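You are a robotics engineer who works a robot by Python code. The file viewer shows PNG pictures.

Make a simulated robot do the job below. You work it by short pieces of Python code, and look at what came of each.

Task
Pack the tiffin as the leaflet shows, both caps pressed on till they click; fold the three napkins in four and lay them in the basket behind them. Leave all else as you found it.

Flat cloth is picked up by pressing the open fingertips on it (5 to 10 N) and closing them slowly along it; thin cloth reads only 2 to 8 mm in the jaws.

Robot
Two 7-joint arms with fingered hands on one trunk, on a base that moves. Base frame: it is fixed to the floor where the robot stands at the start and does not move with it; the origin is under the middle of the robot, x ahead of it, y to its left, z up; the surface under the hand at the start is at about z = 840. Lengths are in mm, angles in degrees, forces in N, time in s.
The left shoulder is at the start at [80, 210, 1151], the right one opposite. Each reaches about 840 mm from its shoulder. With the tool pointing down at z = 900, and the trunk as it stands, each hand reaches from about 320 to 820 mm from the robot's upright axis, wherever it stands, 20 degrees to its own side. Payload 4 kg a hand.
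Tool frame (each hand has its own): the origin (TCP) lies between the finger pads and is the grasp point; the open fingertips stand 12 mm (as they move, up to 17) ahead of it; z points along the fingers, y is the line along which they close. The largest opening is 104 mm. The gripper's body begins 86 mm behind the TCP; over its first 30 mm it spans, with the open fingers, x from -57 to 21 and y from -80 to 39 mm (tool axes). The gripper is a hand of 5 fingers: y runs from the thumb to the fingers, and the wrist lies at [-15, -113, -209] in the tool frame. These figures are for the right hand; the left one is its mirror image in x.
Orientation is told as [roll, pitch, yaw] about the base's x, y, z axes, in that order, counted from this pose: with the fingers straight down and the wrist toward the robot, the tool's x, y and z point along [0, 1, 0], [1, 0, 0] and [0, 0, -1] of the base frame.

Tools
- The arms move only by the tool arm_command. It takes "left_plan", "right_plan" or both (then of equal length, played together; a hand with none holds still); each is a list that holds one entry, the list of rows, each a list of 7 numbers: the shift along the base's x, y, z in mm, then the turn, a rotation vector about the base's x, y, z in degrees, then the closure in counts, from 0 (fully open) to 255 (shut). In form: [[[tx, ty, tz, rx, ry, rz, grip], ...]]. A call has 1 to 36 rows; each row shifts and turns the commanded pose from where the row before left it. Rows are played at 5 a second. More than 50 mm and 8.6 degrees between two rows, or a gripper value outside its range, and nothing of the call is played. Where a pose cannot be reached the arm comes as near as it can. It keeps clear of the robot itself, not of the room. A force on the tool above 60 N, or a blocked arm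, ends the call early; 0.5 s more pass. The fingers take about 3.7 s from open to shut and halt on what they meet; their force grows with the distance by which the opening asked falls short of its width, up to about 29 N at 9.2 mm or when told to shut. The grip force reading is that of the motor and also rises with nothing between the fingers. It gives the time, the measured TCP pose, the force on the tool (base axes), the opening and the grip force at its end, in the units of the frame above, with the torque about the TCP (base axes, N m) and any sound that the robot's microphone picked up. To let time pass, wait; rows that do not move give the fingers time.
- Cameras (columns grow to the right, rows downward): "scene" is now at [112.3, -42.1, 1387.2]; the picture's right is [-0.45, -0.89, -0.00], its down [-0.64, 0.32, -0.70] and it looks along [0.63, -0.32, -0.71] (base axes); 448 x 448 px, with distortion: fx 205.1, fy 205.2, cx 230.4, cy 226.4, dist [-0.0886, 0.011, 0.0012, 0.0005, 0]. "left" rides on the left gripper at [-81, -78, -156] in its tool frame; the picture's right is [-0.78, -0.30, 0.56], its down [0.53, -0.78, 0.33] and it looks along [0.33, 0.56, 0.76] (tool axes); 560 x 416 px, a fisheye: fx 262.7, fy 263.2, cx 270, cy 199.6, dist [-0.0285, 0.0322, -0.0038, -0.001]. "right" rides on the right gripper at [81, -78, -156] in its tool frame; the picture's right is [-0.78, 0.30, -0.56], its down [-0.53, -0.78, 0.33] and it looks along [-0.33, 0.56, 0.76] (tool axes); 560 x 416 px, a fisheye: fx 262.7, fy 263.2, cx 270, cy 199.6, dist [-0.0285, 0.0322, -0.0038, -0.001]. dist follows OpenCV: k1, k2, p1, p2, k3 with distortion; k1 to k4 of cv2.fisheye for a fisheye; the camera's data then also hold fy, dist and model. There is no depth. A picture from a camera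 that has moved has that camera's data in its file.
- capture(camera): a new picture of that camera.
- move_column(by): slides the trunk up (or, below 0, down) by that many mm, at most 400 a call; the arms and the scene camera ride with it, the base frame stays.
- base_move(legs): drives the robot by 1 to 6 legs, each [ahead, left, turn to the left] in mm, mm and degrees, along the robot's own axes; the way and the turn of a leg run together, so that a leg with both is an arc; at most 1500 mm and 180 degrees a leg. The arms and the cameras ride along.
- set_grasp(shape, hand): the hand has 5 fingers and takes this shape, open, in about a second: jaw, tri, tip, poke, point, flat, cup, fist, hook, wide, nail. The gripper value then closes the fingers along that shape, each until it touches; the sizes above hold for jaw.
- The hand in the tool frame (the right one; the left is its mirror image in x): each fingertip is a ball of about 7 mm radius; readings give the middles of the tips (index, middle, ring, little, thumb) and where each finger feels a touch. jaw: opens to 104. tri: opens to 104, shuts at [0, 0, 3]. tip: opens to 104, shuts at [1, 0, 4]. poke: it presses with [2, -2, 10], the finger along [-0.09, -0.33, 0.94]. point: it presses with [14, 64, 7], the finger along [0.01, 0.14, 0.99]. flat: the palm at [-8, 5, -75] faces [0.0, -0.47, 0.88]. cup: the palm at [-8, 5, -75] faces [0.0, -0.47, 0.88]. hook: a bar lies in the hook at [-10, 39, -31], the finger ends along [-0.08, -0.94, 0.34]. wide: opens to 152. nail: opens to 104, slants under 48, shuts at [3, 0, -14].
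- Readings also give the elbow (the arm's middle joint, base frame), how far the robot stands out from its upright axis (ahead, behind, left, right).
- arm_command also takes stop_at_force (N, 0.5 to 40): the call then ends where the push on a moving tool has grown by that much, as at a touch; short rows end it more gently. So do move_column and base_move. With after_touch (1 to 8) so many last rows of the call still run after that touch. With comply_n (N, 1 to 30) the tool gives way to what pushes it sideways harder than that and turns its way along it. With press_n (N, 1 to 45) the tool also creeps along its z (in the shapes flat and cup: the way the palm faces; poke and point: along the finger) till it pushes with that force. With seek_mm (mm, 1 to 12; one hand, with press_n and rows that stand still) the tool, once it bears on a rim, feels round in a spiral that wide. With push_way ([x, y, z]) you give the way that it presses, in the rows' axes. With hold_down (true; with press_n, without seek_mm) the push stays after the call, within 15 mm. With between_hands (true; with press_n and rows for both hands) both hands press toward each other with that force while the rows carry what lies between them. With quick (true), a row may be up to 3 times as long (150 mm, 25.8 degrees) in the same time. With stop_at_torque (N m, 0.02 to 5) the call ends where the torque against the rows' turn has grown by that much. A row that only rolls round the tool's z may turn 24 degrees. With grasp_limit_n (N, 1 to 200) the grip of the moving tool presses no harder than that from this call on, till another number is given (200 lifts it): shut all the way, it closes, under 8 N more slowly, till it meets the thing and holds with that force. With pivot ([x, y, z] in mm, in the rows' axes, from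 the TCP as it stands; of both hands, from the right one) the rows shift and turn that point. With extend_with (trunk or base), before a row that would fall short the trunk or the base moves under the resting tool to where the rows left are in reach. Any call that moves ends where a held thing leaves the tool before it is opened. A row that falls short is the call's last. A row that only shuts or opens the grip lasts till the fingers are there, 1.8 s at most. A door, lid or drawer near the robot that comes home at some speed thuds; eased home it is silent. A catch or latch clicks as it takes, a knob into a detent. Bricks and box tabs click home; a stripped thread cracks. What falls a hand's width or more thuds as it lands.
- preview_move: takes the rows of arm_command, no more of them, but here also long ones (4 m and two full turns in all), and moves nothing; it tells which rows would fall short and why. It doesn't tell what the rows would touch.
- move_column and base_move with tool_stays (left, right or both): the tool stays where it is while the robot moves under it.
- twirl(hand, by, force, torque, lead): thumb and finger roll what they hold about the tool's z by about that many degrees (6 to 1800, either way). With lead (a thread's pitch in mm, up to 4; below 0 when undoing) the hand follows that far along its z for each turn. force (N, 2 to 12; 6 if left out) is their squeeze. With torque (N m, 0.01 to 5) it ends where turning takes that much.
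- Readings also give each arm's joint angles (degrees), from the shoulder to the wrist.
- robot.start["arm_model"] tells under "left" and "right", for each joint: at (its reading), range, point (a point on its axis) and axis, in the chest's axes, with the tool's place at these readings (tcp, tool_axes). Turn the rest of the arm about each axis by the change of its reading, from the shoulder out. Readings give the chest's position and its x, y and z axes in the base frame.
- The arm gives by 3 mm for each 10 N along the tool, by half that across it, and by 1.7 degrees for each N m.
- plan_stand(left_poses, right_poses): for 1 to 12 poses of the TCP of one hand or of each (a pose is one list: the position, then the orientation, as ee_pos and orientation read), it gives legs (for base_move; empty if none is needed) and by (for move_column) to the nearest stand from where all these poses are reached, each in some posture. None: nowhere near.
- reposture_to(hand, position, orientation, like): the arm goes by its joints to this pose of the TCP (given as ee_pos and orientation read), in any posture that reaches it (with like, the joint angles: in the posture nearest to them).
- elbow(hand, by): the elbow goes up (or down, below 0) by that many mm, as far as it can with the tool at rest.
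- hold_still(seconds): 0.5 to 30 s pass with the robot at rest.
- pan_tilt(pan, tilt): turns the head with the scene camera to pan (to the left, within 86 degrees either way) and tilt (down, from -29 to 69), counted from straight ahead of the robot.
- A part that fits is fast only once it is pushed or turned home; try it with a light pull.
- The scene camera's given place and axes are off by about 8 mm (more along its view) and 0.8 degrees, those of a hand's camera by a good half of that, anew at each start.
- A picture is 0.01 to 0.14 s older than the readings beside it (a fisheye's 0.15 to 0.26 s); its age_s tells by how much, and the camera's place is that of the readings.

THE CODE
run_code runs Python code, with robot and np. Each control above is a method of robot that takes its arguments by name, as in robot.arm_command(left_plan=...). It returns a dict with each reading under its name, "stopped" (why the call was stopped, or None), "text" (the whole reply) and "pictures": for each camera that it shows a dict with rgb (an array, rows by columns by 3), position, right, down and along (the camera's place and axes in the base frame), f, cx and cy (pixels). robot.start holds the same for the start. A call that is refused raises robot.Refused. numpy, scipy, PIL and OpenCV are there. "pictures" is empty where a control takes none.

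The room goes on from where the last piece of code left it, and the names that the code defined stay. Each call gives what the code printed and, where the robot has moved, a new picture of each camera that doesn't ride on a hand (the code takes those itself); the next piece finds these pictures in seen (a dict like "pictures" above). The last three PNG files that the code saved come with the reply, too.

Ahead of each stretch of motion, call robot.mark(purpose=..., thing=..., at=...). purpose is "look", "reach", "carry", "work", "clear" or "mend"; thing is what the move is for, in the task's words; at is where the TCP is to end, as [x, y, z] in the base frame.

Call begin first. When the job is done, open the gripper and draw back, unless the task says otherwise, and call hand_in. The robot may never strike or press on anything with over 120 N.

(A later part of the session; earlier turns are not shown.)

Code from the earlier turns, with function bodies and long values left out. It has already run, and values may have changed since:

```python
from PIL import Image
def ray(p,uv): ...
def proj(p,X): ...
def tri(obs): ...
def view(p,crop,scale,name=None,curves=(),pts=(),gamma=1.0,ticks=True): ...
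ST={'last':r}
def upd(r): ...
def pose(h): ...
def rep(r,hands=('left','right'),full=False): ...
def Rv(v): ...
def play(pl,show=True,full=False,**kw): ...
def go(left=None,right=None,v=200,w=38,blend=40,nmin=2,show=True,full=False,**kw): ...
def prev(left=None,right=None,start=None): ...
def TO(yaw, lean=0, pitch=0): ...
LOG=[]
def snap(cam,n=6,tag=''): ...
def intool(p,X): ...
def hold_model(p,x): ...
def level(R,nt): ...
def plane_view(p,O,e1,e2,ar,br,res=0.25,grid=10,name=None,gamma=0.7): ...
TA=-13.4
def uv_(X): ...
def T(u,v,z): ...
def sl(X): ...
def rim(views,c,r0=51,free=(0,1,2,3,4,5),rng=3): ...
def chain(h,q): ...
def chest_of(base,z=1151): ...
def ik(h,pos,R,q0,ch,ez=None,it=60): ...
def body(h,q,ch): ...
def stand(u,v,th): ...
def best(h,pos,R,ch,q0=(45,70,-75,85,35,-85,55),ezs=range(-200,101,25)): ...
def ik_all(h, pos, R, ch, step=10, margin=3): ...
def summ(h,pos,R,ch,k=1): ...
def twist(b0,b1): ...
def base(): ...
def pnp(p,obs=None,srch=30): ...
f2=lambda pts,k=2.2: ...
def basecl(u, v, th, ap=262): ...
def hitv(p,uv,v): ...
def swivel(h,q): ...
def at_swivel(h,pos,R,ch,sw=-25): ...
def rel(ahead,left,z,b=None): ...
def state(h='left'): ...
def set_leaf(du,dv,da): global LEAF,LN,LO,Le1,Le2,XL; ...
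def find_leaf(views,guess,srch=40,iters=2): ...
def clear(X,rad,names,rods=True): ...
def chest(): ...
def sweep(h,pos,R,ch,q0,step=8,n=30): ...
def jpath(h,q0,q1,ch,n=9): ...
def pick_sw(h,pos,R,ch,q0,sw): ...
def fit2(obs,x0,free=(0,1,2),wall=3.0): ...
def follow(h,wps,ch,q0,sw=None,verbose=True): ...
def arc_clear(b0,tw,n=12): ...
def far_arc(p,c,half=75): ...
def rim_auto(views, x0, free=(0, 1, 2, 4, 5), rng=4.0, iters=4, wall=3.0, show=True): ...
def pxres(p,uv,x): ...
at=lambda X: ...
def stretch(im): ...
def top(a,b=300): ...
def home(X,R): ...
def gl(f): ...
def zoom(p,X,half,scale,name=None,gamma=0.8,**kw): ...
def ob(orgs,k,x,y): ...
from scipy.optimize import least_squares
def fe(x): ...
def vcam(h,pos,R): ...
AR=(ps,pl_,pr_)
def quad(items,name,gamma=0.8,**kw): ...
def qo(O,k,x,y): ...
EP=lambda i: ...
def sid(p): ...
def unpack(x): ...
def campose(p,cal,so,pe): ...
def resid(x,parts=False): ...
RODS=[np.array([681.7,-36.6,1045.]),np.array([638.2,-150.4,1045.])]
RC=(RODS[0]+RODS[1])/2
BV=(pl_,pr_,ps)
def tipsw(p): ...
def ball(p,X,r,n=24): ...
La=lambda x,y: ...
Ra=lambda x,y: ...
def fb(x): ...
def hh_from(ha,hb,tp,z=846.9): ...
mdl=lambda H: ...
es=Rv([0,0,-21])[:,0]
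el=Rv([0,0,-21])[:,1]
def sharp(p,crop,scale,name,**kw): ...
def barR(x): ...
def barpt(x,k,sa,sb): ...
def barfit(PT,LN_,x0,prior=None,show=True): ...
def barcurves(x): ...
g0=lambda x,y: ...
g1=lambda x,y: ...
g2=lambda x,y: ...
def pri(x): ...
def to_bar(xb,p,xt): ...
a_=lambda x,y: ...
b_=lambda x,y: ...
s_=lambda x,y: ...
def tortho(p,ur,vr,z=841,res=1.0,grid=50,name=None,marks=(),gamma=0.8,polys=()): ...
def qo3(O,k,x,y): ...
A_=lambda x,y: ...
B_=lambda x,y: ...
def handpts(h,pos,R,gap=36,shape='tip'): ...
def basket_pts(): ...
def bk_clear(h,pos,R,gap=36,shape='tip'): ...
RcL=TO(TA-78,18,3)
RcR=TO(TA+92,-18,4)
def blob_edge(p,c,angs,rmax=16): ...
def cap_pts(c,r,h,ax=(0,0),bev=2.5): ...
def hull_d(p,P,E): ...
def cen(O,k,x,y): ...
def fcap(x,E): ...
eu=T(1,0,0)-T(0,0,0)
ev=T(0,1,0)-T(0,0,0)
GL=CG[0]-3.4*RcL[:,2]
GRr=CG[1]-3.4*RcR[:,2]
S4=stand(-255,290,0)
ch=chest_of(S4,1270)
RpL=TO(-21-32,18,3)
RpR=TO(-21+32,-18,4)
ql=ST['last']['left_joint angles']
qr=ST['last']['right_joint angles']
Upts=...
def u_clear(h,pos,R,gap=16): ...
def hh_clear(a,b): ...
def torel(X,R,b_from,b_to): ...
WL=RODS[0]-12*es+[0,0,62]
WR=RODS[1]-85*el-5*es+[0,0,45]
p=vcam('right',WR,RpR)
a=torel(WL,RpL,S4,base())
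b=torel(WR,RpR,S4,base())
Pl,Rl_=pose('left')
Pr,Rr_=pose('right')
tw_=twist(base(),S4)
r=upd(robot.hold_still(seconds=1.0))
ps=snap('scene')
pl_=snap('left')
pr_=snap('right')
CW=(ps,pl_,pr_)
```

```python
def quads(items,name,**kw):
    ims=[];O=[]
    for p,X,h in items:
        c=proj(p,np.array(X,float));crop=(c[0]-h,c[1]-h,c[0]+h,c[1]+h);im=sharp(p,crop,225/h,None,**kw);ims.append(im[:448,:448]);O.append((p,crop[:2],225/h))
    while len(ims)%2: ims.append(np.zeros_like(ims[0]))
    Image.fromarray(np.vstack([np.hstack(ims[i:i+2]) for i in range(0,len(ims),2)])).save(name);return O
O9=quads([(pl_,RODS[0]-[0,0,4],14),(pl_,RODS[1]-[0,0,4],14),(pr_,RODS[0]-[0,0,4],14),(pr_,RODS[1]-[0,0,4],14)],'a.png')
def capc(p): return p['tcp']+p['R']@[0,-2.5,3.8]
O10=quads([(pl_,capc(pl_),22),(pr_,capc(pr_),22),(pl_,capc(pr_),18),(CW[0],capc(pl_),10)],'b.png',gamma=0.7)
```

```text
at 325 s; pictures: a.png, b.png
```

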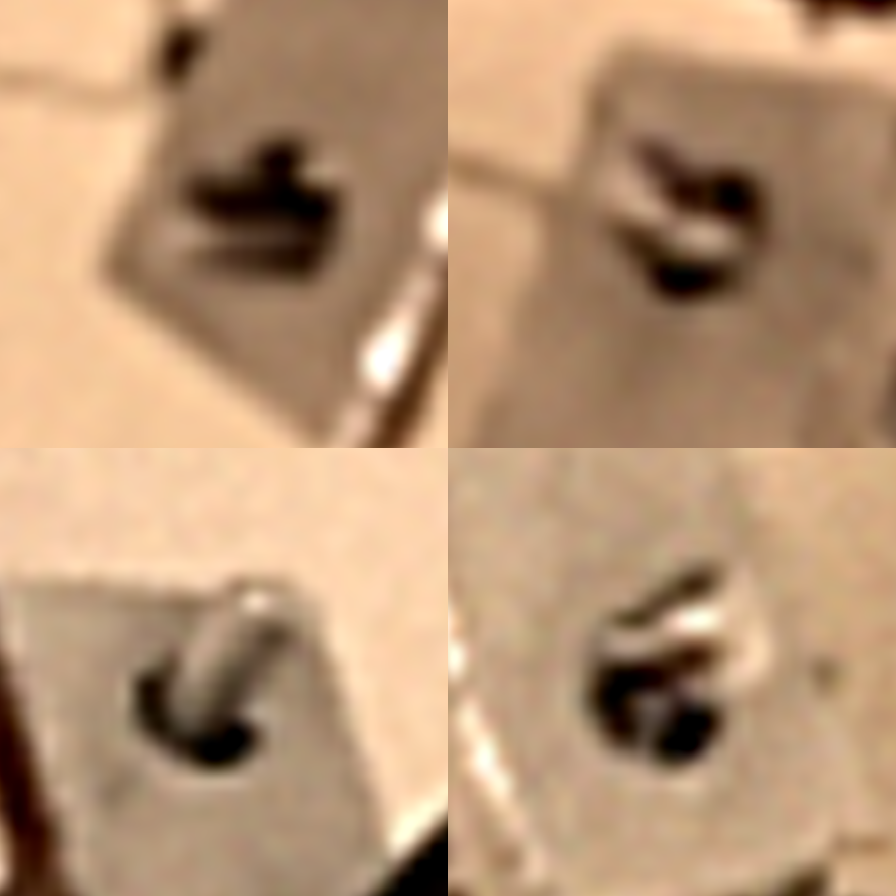

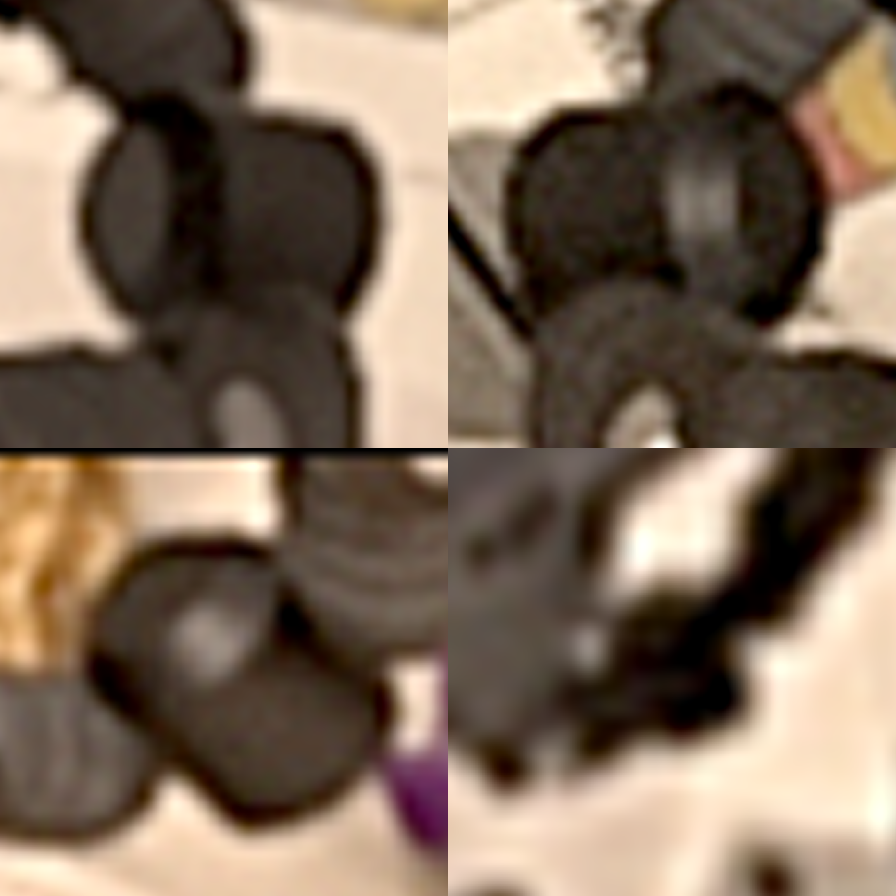

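```python
print('L top',tri([qo(O9,0,205,226),qo(O9,2,250,622)]),'\nL hole',tri([qo(O9,0,290,213),qo(O9,2,198,712)]))
print('R top',tri([qo(O9,1,642,192),qo(O9,3,715,625)]),'\nR hole',tri([qo(O9,1,703,232),qo(O9,3,655,695)]))
ep=lambda O,k,pts:(O[k][0],np.array([qo(O,k,*q)[1] for q in pts]))
EL=[ep(O10,0,[(80,215),(92,165),(120,122),(92,270),(120,310),(250,110),(300,117),(340,126),(368,152),(381,210),(376,265),(355,310)])]
ER=[ep(O10,1,[(505,205),(512,160),(545,118),(590,106),(635,103),(512,265),(535,315),(825,215),(815,160),(790,115),(815,275),(785,318)]),
    ep(O10,2,[(88,655),(105,595),(150,550),(210,535),(265,545),(100,695),(190,780),(245,828),(300,815),(355,780),(390,735),(385,690)])]
def capfit(E,p,mid,free_dim=False,x0=None):
    M=p['tcp']+p['R']@mid
    def f(x):
        r_,h_=(x[5],x[6]) if free_dim else (CAPD[0],CAPD[1])
        P=cap_pts(x[:3],r_,h_,x[3:5]);ax=Rv([x[3],x[4],0])[:,2];d=M-x[:3];d=d-ax*(d@ax)
        return np.r_[np.concatenate([hull_d(pp,P,e) for pp,e in E])/0.5,d/1.2,x[3:5]/8,(x[5:]-[8.4,17.6])/[.6,1]]
    s=least_squares(f,np.r_[M-[0,0,8],0,0,8.4,17.6]);x=s.x
    print('cap bottom',x[:3],'tilt',x[3:5],'dim',x[5:],'rel tcp',x[:3]-p['tcp'],'rms',round(float(np.std(s.fun))*0.5,2),'sd',np.sqrt(np.diag(np.linalg.inv(s.jac.T@s.jac)))[:5]);return x
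CAPD=(8.4,17.6)
mL=np.array([-0.8,-2.0,3.7]);mR=np.array([0.5,-2.4,3.8])
print('mids',pl_['R']@mL,pr_['R']@mR)
xR=capfit(ER,pr_,mR,True);xR1=capfit(ER[:1],pr_,mR,True);xL=capfit(EL,pl_,mL,True)
quads([(pl_,capc(pl_),22),(pr_,capc(pr_),22),(pl_,capc(pr_),18)],'b.png',gamma=0.7,curves=[cap_pts(x[:3],x[5],x[6],x[3:5]) for x in (xL,xR)]);
```

```text
L top (array([ 678.8,  -36.9, 1046.6]), [array([-0.5, -0.2]), array([-0.5,  0.2])]) 
L hole (array([ 678.6,  -38. , 1039.7]), [array([-0.5, -0.3]), array([-0.6,  0.2])])
R top (array([ 635.9, -149.1, 1048.1]), [array([-0.2, -0.1]), array([-0.3,  0.1])]) 
R hole (array([ 637.6, -150.7, 1039.2]), [array([-0.3, -0.1]), array([-0.3,  0.1])])
mids [-0.8  1.7 -3.9] [-2.  -1.1 -3.9]
cap bottom [ 597.8 -236.7 1079.6] tilt [ 0.2 -2.6] dim [ 8.2 17.6] rel tcp [ -2.7   0.2 -10.7] rms 0.4 sd [0.5 0.6 0.6 3.7 2.3]
cap bottom [ 598.8 -237.7 1078.4] tilt [ 0.4 -1. ] dim [ 8.5 18. ] rel tcp [ -1.7  -0.8 -11.9] rms 0.11 sd [1.1 1.  1.1 4.2 5.5]
cap bottom [ 668.4  -40.  1096.8] tilt [ 0.7 -2.4] dim [ 8.1 17.6] rel tcp [ -0.4   2.1 -11.7] rms 0.15 sd [1.5 0.5 1.1 3.6 6.1]
at 325 s; pictures: b.png
```

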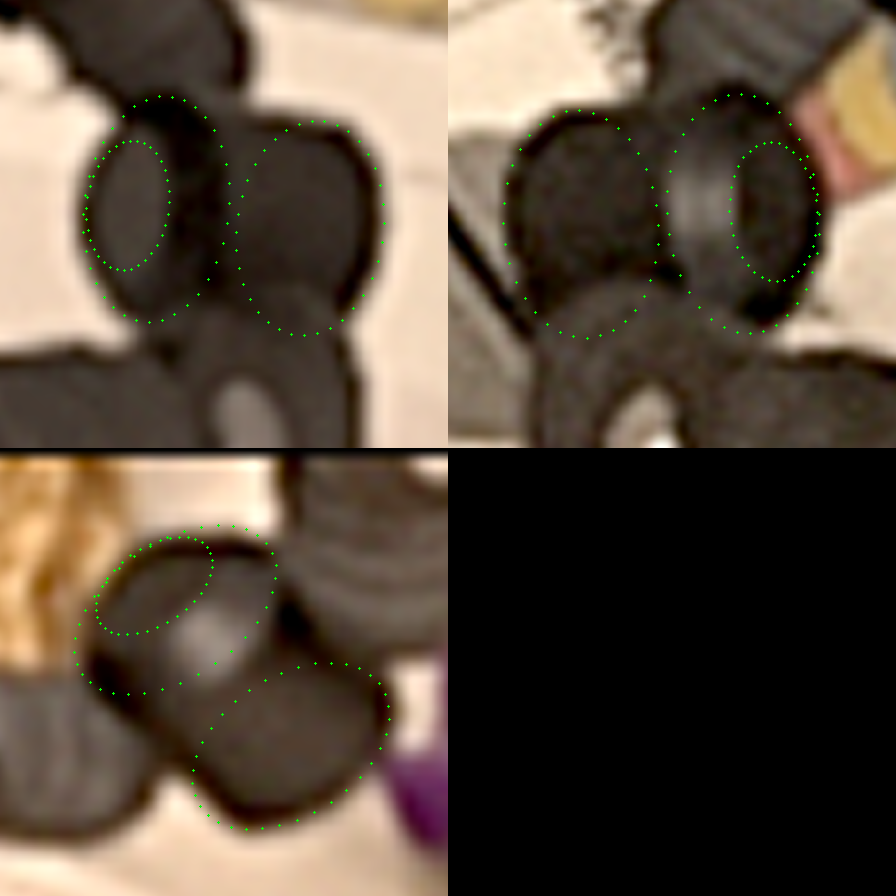

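```python
RODS=[np.array([678.8,-37.0,1046.6]),np.array([636.1,-149.3,1047.3])];RC=(RODS[0]+RODS[1])/2
offL=xL[:3]-pl_['tcp'];offR=(xR[:3]+xR1[:3])/2-pr_['tcp']
Pn,Rn=pose('left')
robot.mark(purpose='carry',thing='left cap onto its rod',at=[float(v) for v in RODS[0]+[0,0,5]])
Ph=np.r_[RODS[0][:2],1054.5]-offL
r=go(left=[(Ph+[0,0,14],Rn,255),(Ph,Rn,255)],v=50,blend=10,grasp_limit_n=18,full=True)
pl_=snap('left');pr_=snap('right');CH=(pl_,pr_)
cb=pl_['tcp']+offL;vl=[np.array([RODS[0]+[0,0,t] for t in np.arange(-8,30,2)])]
O11=quads([(pl_,cb,24),(pr_,cb,18)],'a.png',gamma=0.7,curves=[cap_pts(cb,8.2,17.6,xL[3:5])]+vl)
O11=quads([(pl_,cb,24),(pr_,cb,18)],'b.png',gamma=0.7)
```

```text
> left joints allow a turn about the tool's z of: [200.0, -150.0]
left pos [679.3, -39.3, 1066.2] ori [17.9, -2.9, -52.9] F [-0.4, 2.0, 1.5] T [-0.15, 0.12, 0.08] gap 10.9 gf 7.6
    left_touch [[-1.0, 5.9, 3.7], None, None, None, [-0.1, -10.6, 2.8]]
   tips [[-0.9, 11.0, 4.2], [8.2, -3.1, -59.1], [25.2, -4.3, -65.7], [36.6, -4.6, -71.6], [-1.0, -17.3, 2.8]] 
    q [66.4, 55.8, -84.1, 115.5, 42.8, -68.7, -2.3] elbow [418.0, 271.0, 1160.0]
t 326.9 base [153.3, -122.4, -13.5] chest [161.2, -122.9, 1330.4]
at 327 s; pictures: scene, a.png, b.png
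```

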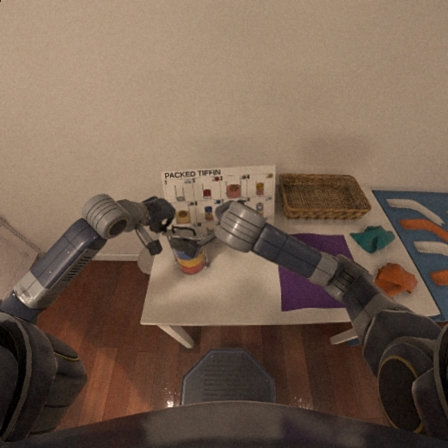

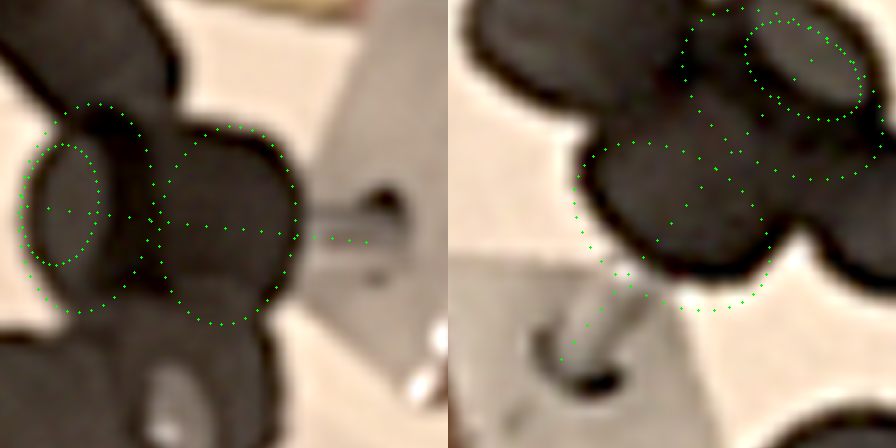

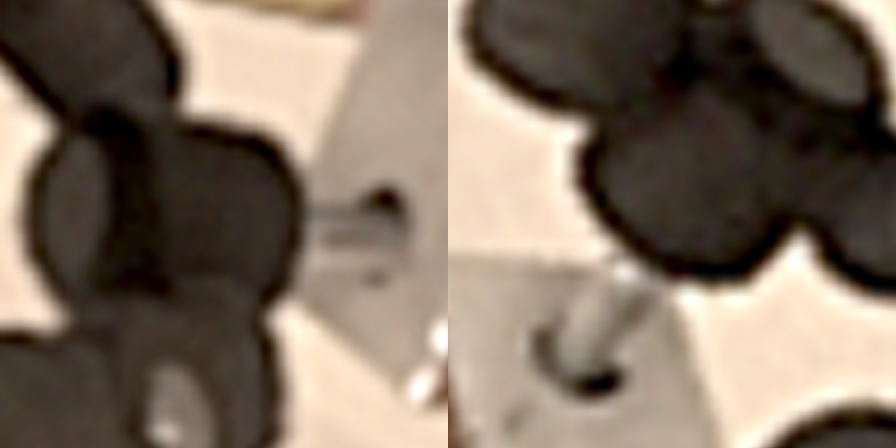

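```python
EL=[ep(O11,0,[(27,212),(36,165),(62,128),(38,265),(65,305),(200,121),(245,128),(283,152),(302,205),(298,262),(272,305)]),ep(O11,1,[(577,175),(590,130),(596,225),(640,262),(700,281),(750,275),(790,235),(880,100),(862,45)])]
xL2=capfit(EL,pl_,mL,True)
def axis_off(p,uvs,X):
    # lateral miss (mm) and direction of a vertical line through X against picked centre-line pixels
    out=[]
    for uv in uvs:
        d=ray(p,uv);n=np.cross(d,[0,0,1.]);n/=np.linalg.norm(n);out.append((n[:2],n@p['position']))
    return out
Ls=axis_off(pl_,[qo(O11,0,325,228)[1],qo(O11,0,370,231)[1]],None)+axis_off(pr_,[qo(O11,1,622,290)[1],qo(O11,1,590,338)[1]],None)
rodxy=np.linalg.lstsq(np.array([l[0] for l in Ls]),np.array([l[1] for l in Ls]),rcond=None)[0];print('rod',rodxy,'cap',xL2[:3])
d=np.clip(rodxy-xL2[:2],-1.5,1.5)
robot.mark(purpose='work',thing='press the left cap on till it clicks',at=[679,-39,1052])
r=play({'left':[[float(d[0]),float(d[1]),-2,0,0,0,255]]+[[0,0,-1.5,0,0,0,255]]*13},stop_at_force=6,full=True)
pl_=snap('left');pr_=snap('right');CH2=(pl_,pr_)
O11=quads([(pl_,cb-[0,0,8],28),(pr_,cb-[0,0,8],22)],'b.png',gamma=0.7)
```

```text
cap bottom [ 676.1  -37.3 1056.3] tilt [0.2 3.3] dim [ 8.  17.1] rel tcp [-3.2  2.  -9.9] rms 0.76 sd [0.7 0.3 0.6 2.5 4.3]
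rod [678.3 -37.9] cap [ 676.1  -37.3 1056.3]
STOPPED: stopped in row 14 (left hand): the force on the tool changed by as much as was asked; the commanded pose now lies on the row's line, as far along as the tool got
  > left joints allow a turn about the tool's z of: [200.0, -100.0]
  > stopped in row 14 (left hand): the force on the tool changed by as much as was asked; the commanded pose now lies on the row's line, as far along as the tool got
left pos [681.2, -39.6, 1050.2] ori [17.9, -3.0, -52.9] F [0.2, 2.8, 3.7] T [-0.2, 0.2, 0.07] gap 9.7 gf 17.8
    left_touch [[-1.1, 6.6, 3.7], None, None, None, [-0.4, -11.1, 2.8]]
   tips [[-1.0, 10.6, 4.4], [8.2, -3.1, -59.1], [25.2, -4.3, -65.7], [36.6, -4.6, -71.6], [1.7, -16.4, 3.3]] 
    q [67.4, 53.6, -86.3, 114.1, 40.7, -66.5, -3.4] elbow [411.0, 269.0, 1152.0]
t 330.2 base [153.3, -122.4, -13.5] chest [161.0, -122.8, 1330.3]
at 330 s; pictures: scene, b.png
```

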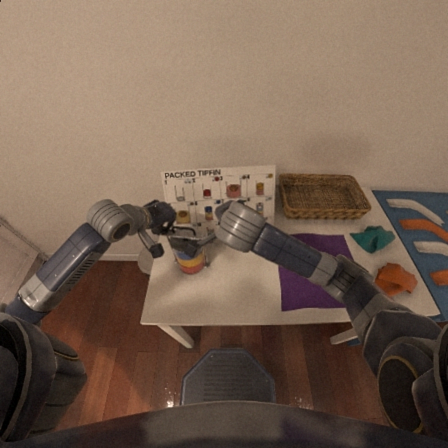

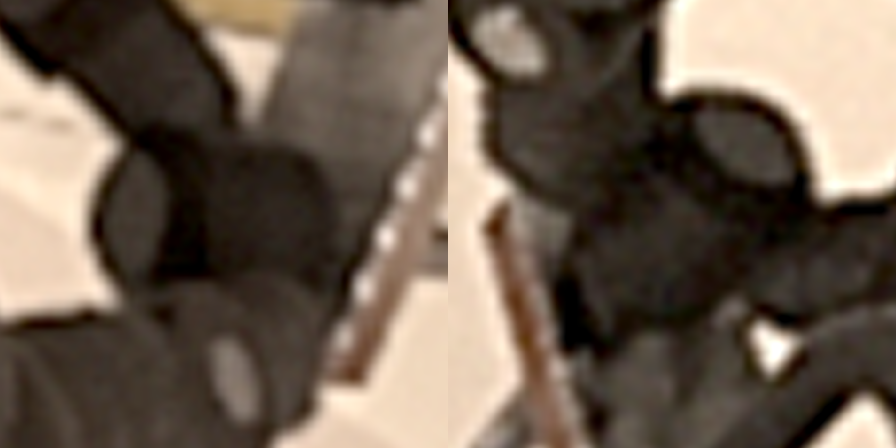

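```python
r=play({'left':[[0,0,0,0,0,0,255]]*6},press_n=20,push_way=[0,0,-1],full=True)
pl_=snap('left');pr_=snap('right');CH3=(pl_,pr_)
O11=quads([(pl_,cb-[0,0,8],28),(pr_,cb-[0,0,8],22)],'b.png',gamma=0.7)
```

```text
> left joints allow a turn about the tool's z of: [200.0, -100.0]
  > heard: snap
left pos [681.0, -40.1, 1043.3] ori [18.2, -3.4, -52.9] F [-0.6, 2.2, 15.7] T [-0.02, 0.13, 0.12] gap 9.4 gf 18.3
    left_mean force [0.37, 3.25, 13.11]
    left_touch [[-0.7, 6.2, 4.3], None, None, None, [0.4, -9.6, 2.5]]
   tips [[-1.0, 10.6, 4.4], [8.2, -3.1, -59.1], [25.2, -4.3, -65.7], [36.6, -4.6, -71.6], [0.6, -15.6, 3.7]] 
    q [68.1, 52.4, -87.6, 113.7, 39.2, -65.1, -4.0] elbow [406.0, 267.0, 1147.0]
t 331.7 base [153.3, -122.4, -13.5] chest [159.4, -123.1, 1330.4]
at 332 s; pictures: scene, b.png
```

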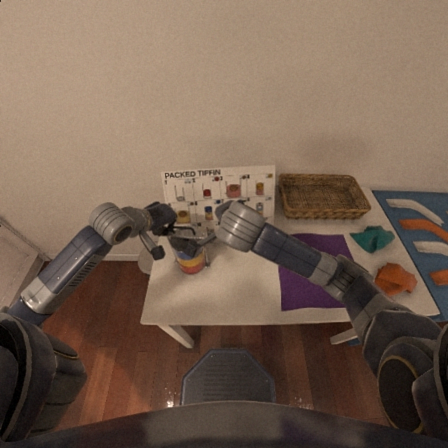

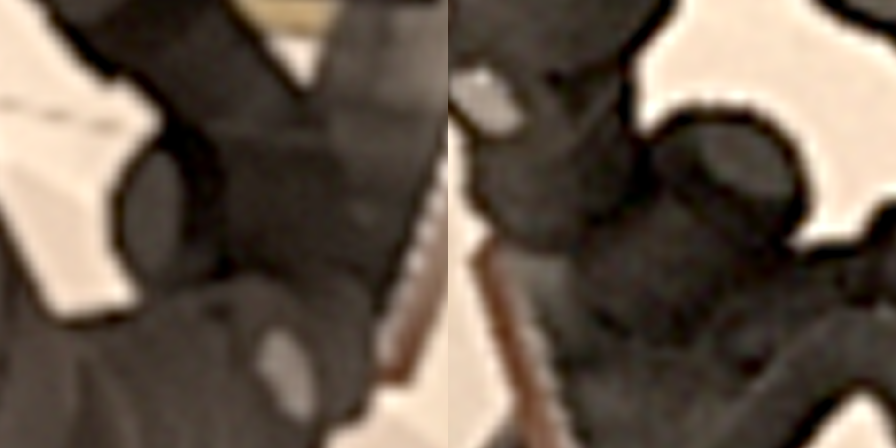

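```python
r=play({'left':[[0,0,2.5,0,0,0,255]]*2+[[0,0,1.5,0,0,0,255]]+[[0,0,0,0,0,0,255]]*2},full=True)
pl_=snap('left');pr_=snap('right');CH4=(pl_,pr_)
quads([(CH[1],RC,75),(CH2[1],RC,75),(CH3[1],RC,75),(pr_,RC,75)],'a.png',gamma=0.8)
O11=quads([(pl_,cb-[0,0,8],28),(pr_,cb-[0,0,8],22)],'b.png',gamma=0.7)
```

```text
> left joints allow a turn about the tool's z of: [200.0, -100.0]
left pos [681.1, -39.9, 1044.7] ori [18.0, -3.1, -53.0] F [0.3, 1.2, 5.2] T [-0.11, -0.04, 0.09] gap 9.1 gf 18.0
    left_mean force [-0.1, 1.2, 5.42]
    left_touch [[-1.7, 5.7, 5.2], None, None, None, [1.0, -9.7, 2.9]]
   tips [[-1.0, 10.6, 4.4], [8.2, -3.1, -59.1], [25.2, -4.3, -65.7], [36.6, -4.6, -71.6], [-0.8, -15.2, 2.2]] 
    q [68.0, 52.7, -87.2, 113.9, 39.7, -65.7, -4.0] elbow [407.0, 268.0, 1148.0]
t 332.8 base [153.3, -122.4, -13.5] chest [161.0, -123.3, 1330.3]
at 333 s; pictures: scene, a.png, b.png
```

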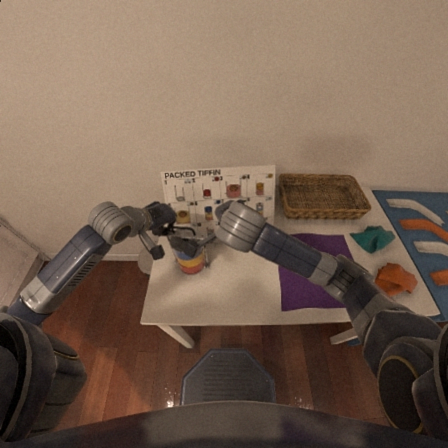

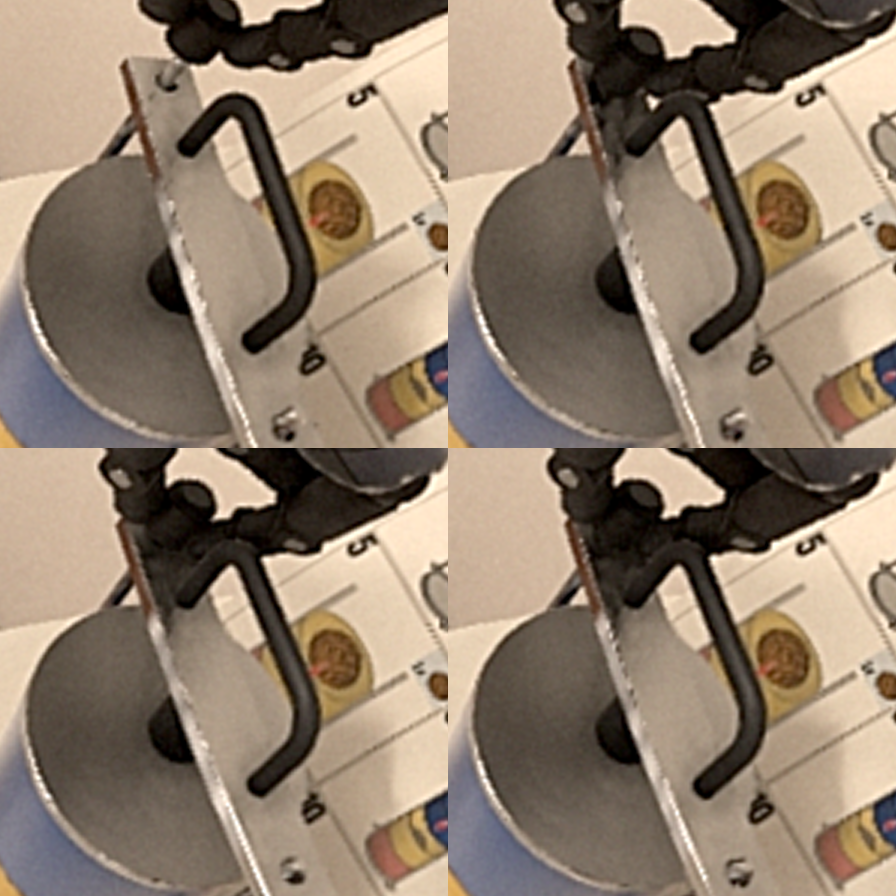

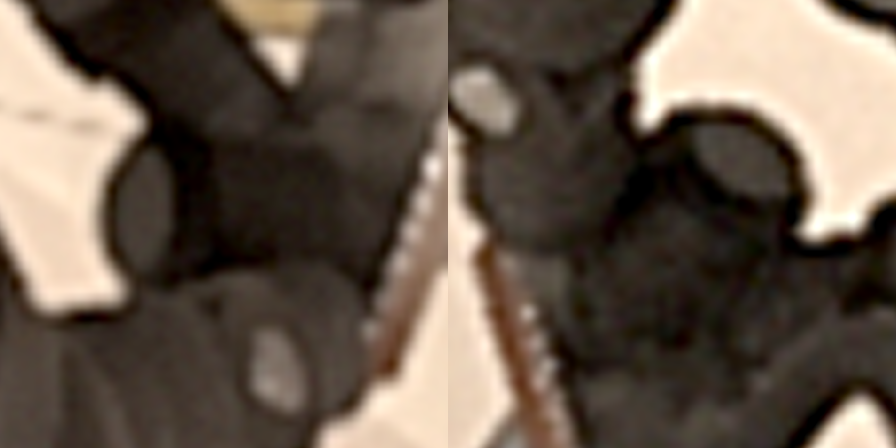

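```python
r=play({'left':[[0,0,2.6,0,0,0,255]]*2+[[0,0,0,0,0,0,255]]*2},full=True)
pl_=snap('left');pr_=snap('right');CH5=(pl_,pr_)
quads([(CH4[1],RC,75),(pr_,RC,75)],'a.png',gamma=0.8)
O11=quads([(pl_,cb-[0,0,8],28),(pr_,cb-[0,0,8],22)],'b.png',gamma=0.7)
```

```text
> left joints allow a turn about the tool's z of: [200.0, -100.0]
left pos [681.1, -39.7, 1046.4] ori [17.8, -2.9, -53.0] F [-1.4, 0.9, -4.4] T [-0.07, -0.04, 0.01] gap 10.4 gf 17.8
    left_mean force [-1.0, 1.39, -3.19]
    left_touch [[-0.8, 5.9, 3.0], None, None, None, [0.4, -11.6, 2.7]]
   tips [[-1.0, 10.6, 4.4], [8.2, -3.1, -59.1], [25.2, -4.3, -65.7], [36.6, -4.6, -71.6], [-0.6, -16.3, 3.0]] 
    q [67.7, 53.0, -86.7, 114.0, 40.2, -66.3, -3.9] elbow [408.0, 268.0, 1149.0]
t 334.1 base [153.3, -122.4, -13.5] chest [161.7, -123.0, 1330.3]
at 334 s; pictures: scene, a.png, b.png
```

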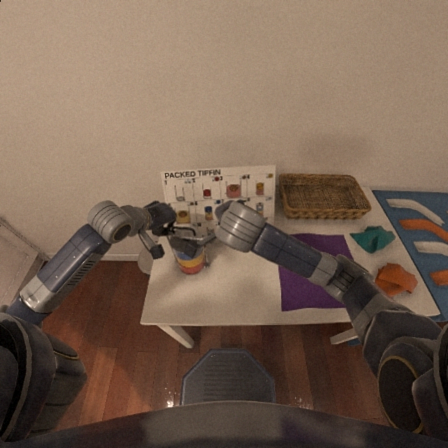

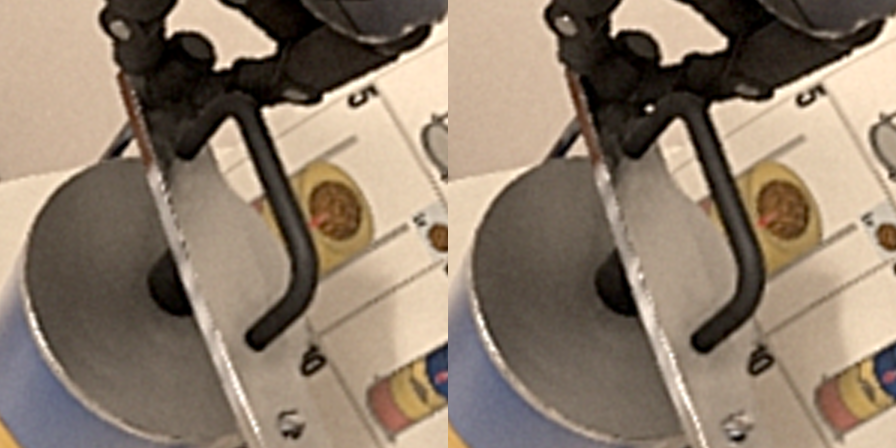

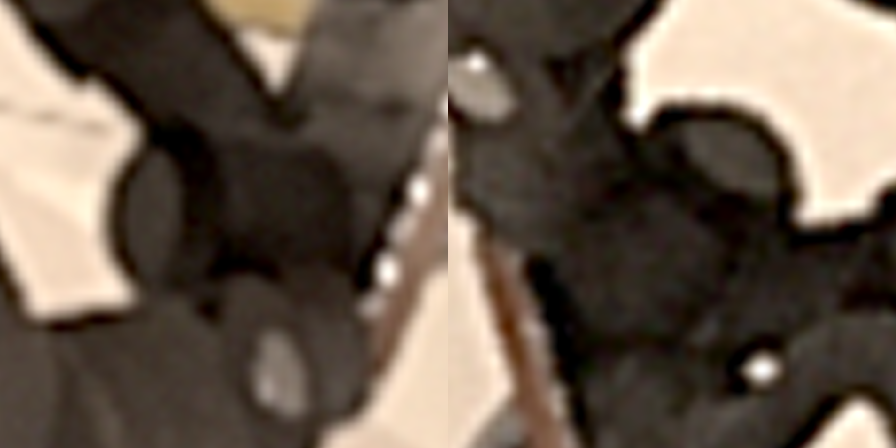

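```python
Pn,Rn=pose('left');Pr,Rr_=pose('right')
WL2=RODS[0]+105*el-15*es+[0,0,55];RW=TO(-68,12,3)
Ph=np.r_[RODS[1][:2],1055.5]-offR
p=vcam('left',WL2,RW);print([(np.round(proj(p,X)),round(np.linalg.norm(X-p['position']))) for X in RODS],hh_clear((WL2,RW),(Ph,Rr_)))
robot.mark(purpose='clear',thing='left cap',at=[float(v) for v in WL2])
r=play({'left':[[0,0,-2.2,0,0,0,255],[0,0,0,0,0,0,182]]},show=False)
r=go(left=[(Pn+[0,0,38]+6*el,Rn,175),(WL2,RW,150)],v=130,blend=20)
robot.mark(purpose='carry',thing='right cap onto its rod',at=[float(v) for v in RODS[1]+[0,0,5]])
r=go(right=[(Ph+[0,0,20]-5*el,Rr_,255),(Ph,Rr_,255)],v=80,blend=15,grasp_limit_n=18,full=True)
pl_=snap('left');pr_=snap('right');CI=(pl_,pr_)
cb=pr_['tcp']+offR;vl=[np.array([RODS[1]+[0,0,t] for t in np.arange(-8,30,2)])]
quads([(pr_,cb,24),(pl_,cb,18)],'a.png',gamma=0.7,curves=[cap_pts(cb,8.2,17.6)]+vl)
O11=quads([(pr_,cb,24),(pl_,cb,18)],'b.png',gamma=0.7)
quads([(pr_,RC,95),(pl_,RC,70)],'c.png',gamma=0.8);
```

```text
[(array([326., 142.]), 262), (array([343.,  51.]), 324)] 100
  > left joints allow a turn about the tool's z of: [150.0, -110.0]
left pos [703.2, 66.9, 1101.3] ori [11.8, -3.3, -68.2] F [-0.6, 0.3, 0.7] T [0.02, -0.01, 0.17] gap 40.9 gf 0.1
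t 337.8 base [153.3, -122.4, -13.5] chest [161.3, -122.5, 1330.3]
  > right joints allow a turn about the tool's z of: [40.0, -150.0]
right pos [638.0, -150.1, 1066.8] ori [-17.9, -3.8, 10.8] F [-1.3, 0.8, 2.9] T [-0.11, 0.14, 0.25] gap 12.0 gf 8.3
    right_touch [[1.1, 5.7, 4.0], None, None, None, [-0.1, -10.5, 2.9]]
   tips [[0.9, 11.2, 4.4], [-8.7, -2.2, -59.4], [-24.8, -4.5, -66.4], [-36.6, -4.1, -69.6], [-0.5, -17.4, 2.5]] 
    q [-7.3, 53.2, -64.8, 91.6, 7.2, -97.7, 41.7] elbow [419.0, -389.0, 1144.0]
t 340.7 base [153.3, -122.4, -13.5] chest [161.4, -122.1, 1330.8]
at 341 s; pictures: scene, a.png, b.png, c.png
```

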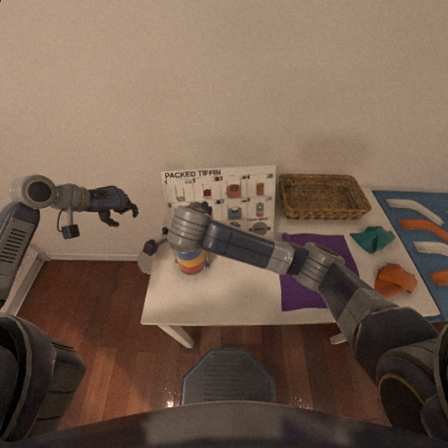

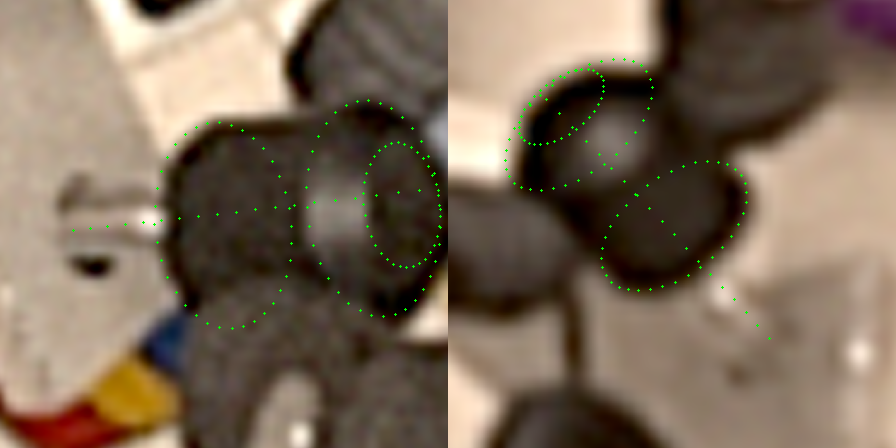

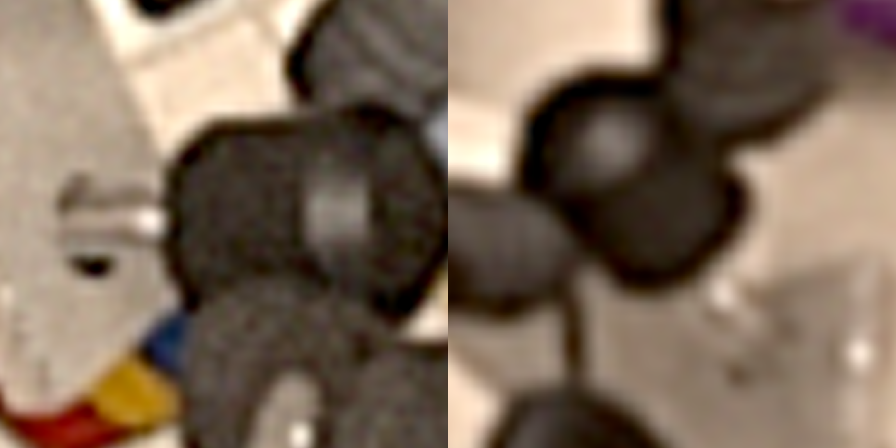

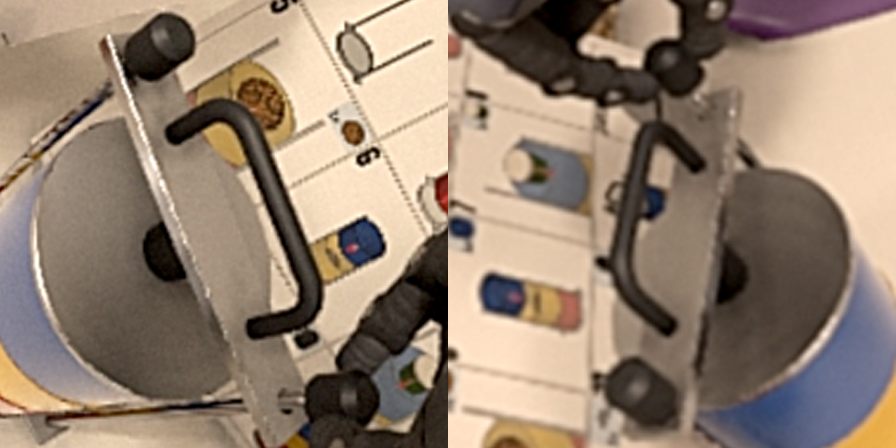

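```python
robot.mark(purpose='work',thing='press the right cap on till it clicks',at=[638,-150,1048])
r=play({'right':[[0,0,-2,0,0,0,255]]+[[0,0,-1.5,0,0,0,255]]*13},stop_at_force=6)
z_touch=r['right_ee_pos'][2]
if z_touch<1056:
    r=play({'right':[[0,0,0,0,0,0,255]]*6},press_n=20,push_way=[0,0,-1],full=True)
pl_=snap('left');pr_=snap('right');CI2=(pl_,pr_)
quads([(pr_,cb-[0,0,10],28),(pl_,cb-[0,0,10],22),(pr_,RC,95),(pl_,RC,70)],'c.png',gamma=0.75);
```

```text
STOPPED: stopped in row 14 (right hand): the force on the tool changed by as much as was asked; the commanded pose now lies on the row's line, as far along as the tool got
  > right joints allow a turn about the tool's z of: [110.0, -160.0]
  > stopped in row 14 (right hand): the force on the tool changed by as much as was asked; the commanded pose now lies on the row's line, as far along as the tool got
right pos [638.5, -149.5, 1049.2] ori [-17.9, -3.9, 10.8] F [0.0, 0.7, 4.7] T [-0.34, 0.1, 0.08] gap 11.1 gf 18.2
    right_touch [[1.9, 6.4, 4.5], None, None, None, [-1.1, -10.9, 2.0]]
t 344.4 base [153.3, -122.4, -13.5] chest [161.1, -122.1, 1330.8]
  > right joints allow a turn about the tool's z of: [50.0, -160.0]
  > heard: snap
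right pos [639.0, -149.4, 1045.7] ori [-17.9, -4.6, 10.8] F [1.1, 2.2, 19.1] T [-0.44, 0.17, 0.01] gap 12.0 gf 17.6
    right_mean force [1.15, 1.43, 15.53]
    right_touch [[2.2, 7.9, 5.1], None, None, None, [-1.9, -10.5, 0.5]]
   tips [[1.8, 10.5, 3.7], [-8.7, -2.2, -59.4], [-24.8, -4.5, -66.4], [-36.6, -4.1, -69.6], [-1.1, -14.5, 1.7]] 
    q [-6.7, 50.4, -66.3, 90.3, 4.3, -94.3, 42.6] elbow [409.0, -391.0, 1133.0]
t 345.9 base [153.3, -122.4, -13.5] chest [159.4, -122.0, 1330.9]
at 346 s; pictures: scene, c.png
```

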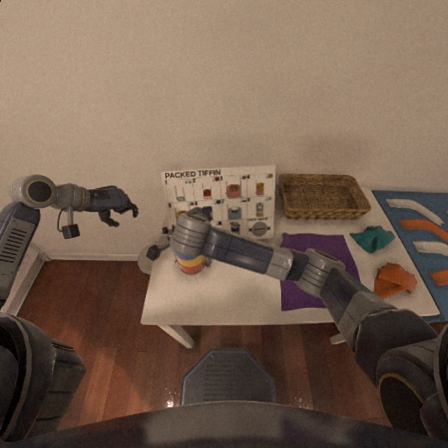

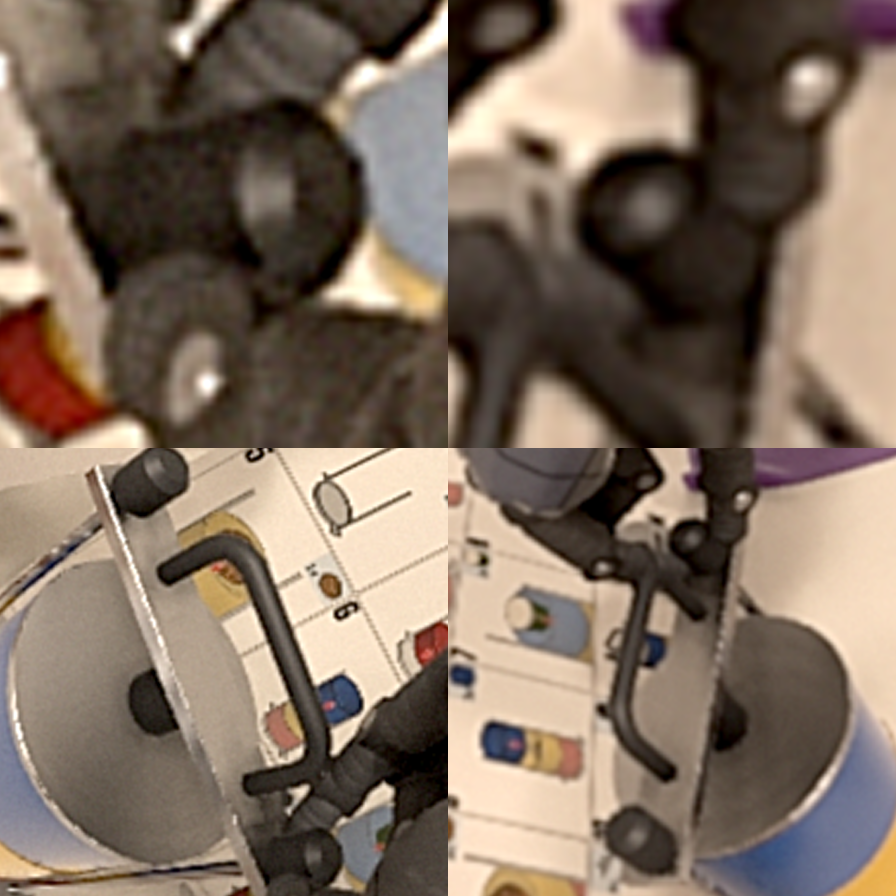

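```python
r=play({'right':[[0,0,3.1,0,0,0,255]]*4+[[0,0,0,0,0,0,255]]*2},full=True)
pl_=snap('left')
quads([(CI2[0],RC,70),(pl_,RC,70)],'c.png',gamma=0.75);
```

```text
> right joints allow a turn about the tool's z of: [110.0, -160.0]
right pos [638.2, -150.0, 1047.7] ori [-18.0, -3.7, 10.7] F [2.1, 1.4, -2.2] T [-0.3, 0.36, 0.18] gap 12.0 gf 18.3
    right_mean force [2.23, 1.68, -1.92]
    right_touch [[1.8, 7.0, 3.4], None, None, None, [-1.1, -10.5, 1.6]]
   tips [[1.8, 10.5, 3.7], [-8.7, -2.2, -59.4], [-24.8, -4.5, -66.4], [-36.6, -4.1, -69.6], [-1.6, -16.5, 1.8]] 
    q [-7.1, 50.8, -65.7, 90.6, 5.1, -95.6, 42.2] elbow [410.0, -390.0, 1135.0]
t 347.2 base [153.3, -122.4, -13.5] chest [162.1, -122.2, 1330.7]
at 347 s; pictures: scene, c.png
```

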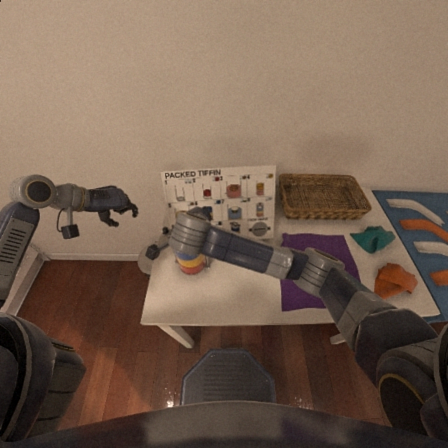

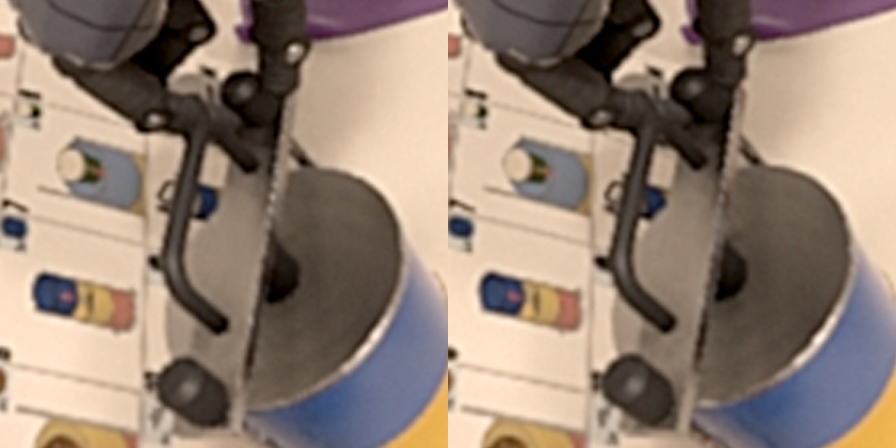

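```python
Pr,Rr_=pose('right')
WR2=T(170,400,1120)
robot.mark(purpose='clear',thing='right cap',at=[float(v) for v in WR2])
r=play({'right':[[0,0,-2.0,0,0,0,255],[0,0,0,0,0,0,182]]},show=False)
r=go(right=[(Pr+[0,0,42]-6*el,Rr_,175),(WR2,TO(TA+35,-5,3),150)],v=160,blend=20,full=True)
pl_=snap('left');pr_=snap('right');ps=snap('scene');TD=(pl_,pr_,ps)
quads([(pl_,RC-[0,0,60],105),(pr_,RC-[0,0,60],95),(pl_,RC,62),(ps,RC-[0,0,70],40)],'c.png',gamma=0.8);
```

```text
> right joints allow a turn about the tool's z of: [40.0, -210.0]
right pos [549.7, -324.9, 1119.8] ori [-5.0, -3.0, 21.4] F [-0.6, 4.7, 0.0] T [-0.71, 0.05, -0.27] gap 41.4 gf 0.0
   tips [[-0.2, 27.5, 3.7], [-8.5, -4.2, -46.8], [-24.5, -7.1, -55.6], [-36.2, -7.0, -62.0], [0.2, -28.9, 3.2]] 
    q [37.5, 39.7, -54.4, 124.4, 35.8, -99.5, 7.6] elbow [289.0, -498.0, 1093.0]
t 351.6 base [153.3, -122.4, -13.5] chest [160.9, -122.9, 1331.2]
at 352 s; pictures: scene, c.png
```

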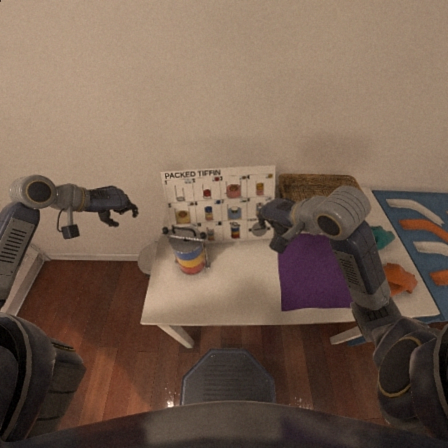

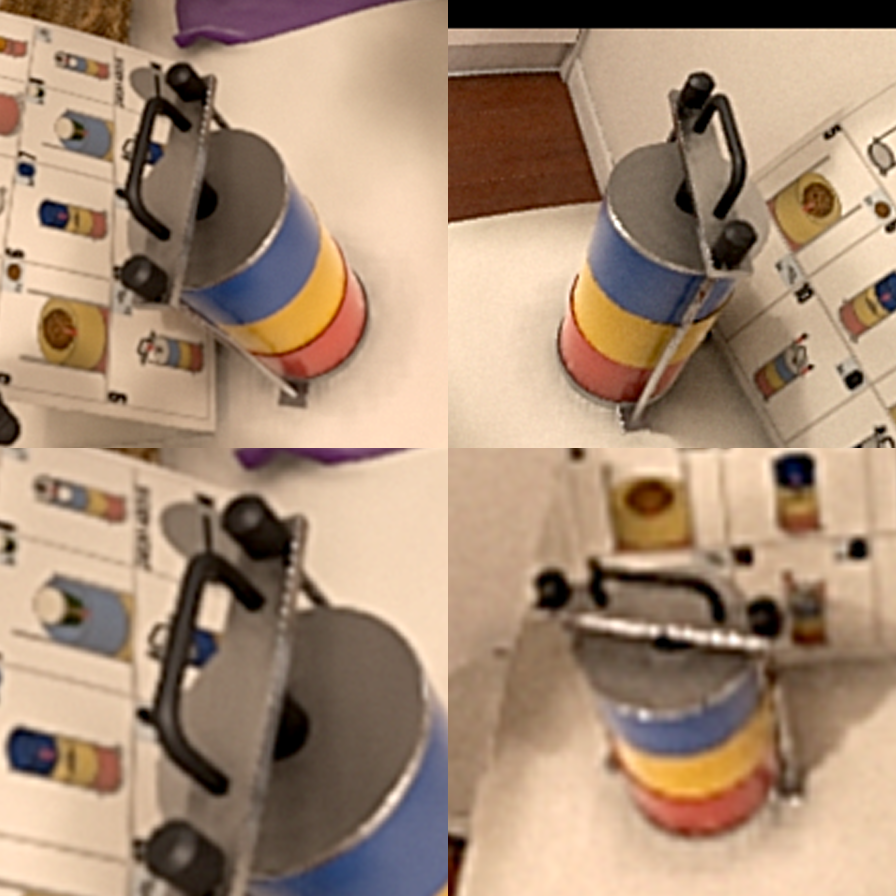

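```python
ql=ST['last']['left_joint angles'];qr=ST['last']['right_joint angles'];print(swivel('left',ql),swivel('right',qr))
for ub,tz in ((-370,1230),(-330,1280),(-370,1150)):
    ch=chest_of(stand(ub,635,0),tz);print(ub,tz)
    follow('right',[(T(345,775,850),TO(TA,0,0)),(T(210,775,990),TO(TA,0,25)),(T(60,775,870),TO(TA,0,45))],ch,qr,sw=-40)
quads([(CW[2],T(350,510,850),32),(CW[1],T(350,510,850),32),(BV[1],T(350,510,850),32),(LOG[89],T(350,510,850),32),(AR[1],T(350,510,850),32),(TD[1],T(350,510,850),32)],'a.png',gamma=0.7);
view(TD[1],(0,0,560,416),1.6,'b.png');
```

```text
-31.548099815795094 -58.57537098544074
-370 1230
  [345. 775. 850.] sw -39 range -126 33 [ 12.  60. -58.  40.  32. -51.  28.] {'leaf': (243, 'cam'), 'wall': (259, 'fing'), 'arm': 335, 'table': 168, 'rod': (452, 'cam')}
  [210. 775. 990.] sw -41 range -93 30 [ 46.  47. -80. 106.   3. -67.  52.] {'leaf': (324, 'fing'), 'wall': (400, 'fing'), 'arm': 487, 'table': 179, 'rod': (477, 'cam')}
  FAIL [ 60. 775. 870.] [  73.   47. -145.  108.  -65.  -74.  112.] 42
-330 1280
  [345. 775. 850.] sw -41 range -121 35 [ 17.  51. -62.  48.  25. -49.  33.] {'leaf': (243, 'cam'), 'wall': (259, 'fing'), 'arm': 335, 'table': 174, 'rod': (452, 'cam')}
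  [210. 775. 990.] sw -42 range -90 18 [ 57.  40. -95. 110.  -8. -62.  57.] {'leaf': (324, 'fing'), 'wall': (400, 'fing'), 'arm': 487, 'table': 210, 'rod': (477, 'cam')}
  FAIL [ 60. 775. 870.] [  83.   46. -145.  104.  -76.  -79.  120.] 178
-370 1150
  [345. 775. 850.] sw -40 range -125 31 [ 14.  65. -56.  48.  33. -62.  27.] {'leaf': (243, 'cam'), 'wall': (259, 'fing'), 'arm': 335, 'table': 109, 'rod': (452, 'cam')}
  [210. 775. 990.] sw -40 range -97 35 [ 39.  56. -68. 110.  13. -78.  48.] {'leaf': (324, 'fing'), 'wall': (400, 'fing'), 'arm': 487, 'table': 113, 'rod': (477, 'cam')}
  FAIL [ 60. 775. 870.] [  84.   46. -145.  123.  -60.  -67.   94.] 3
at 352 s; pictures: a.png, b.png
```

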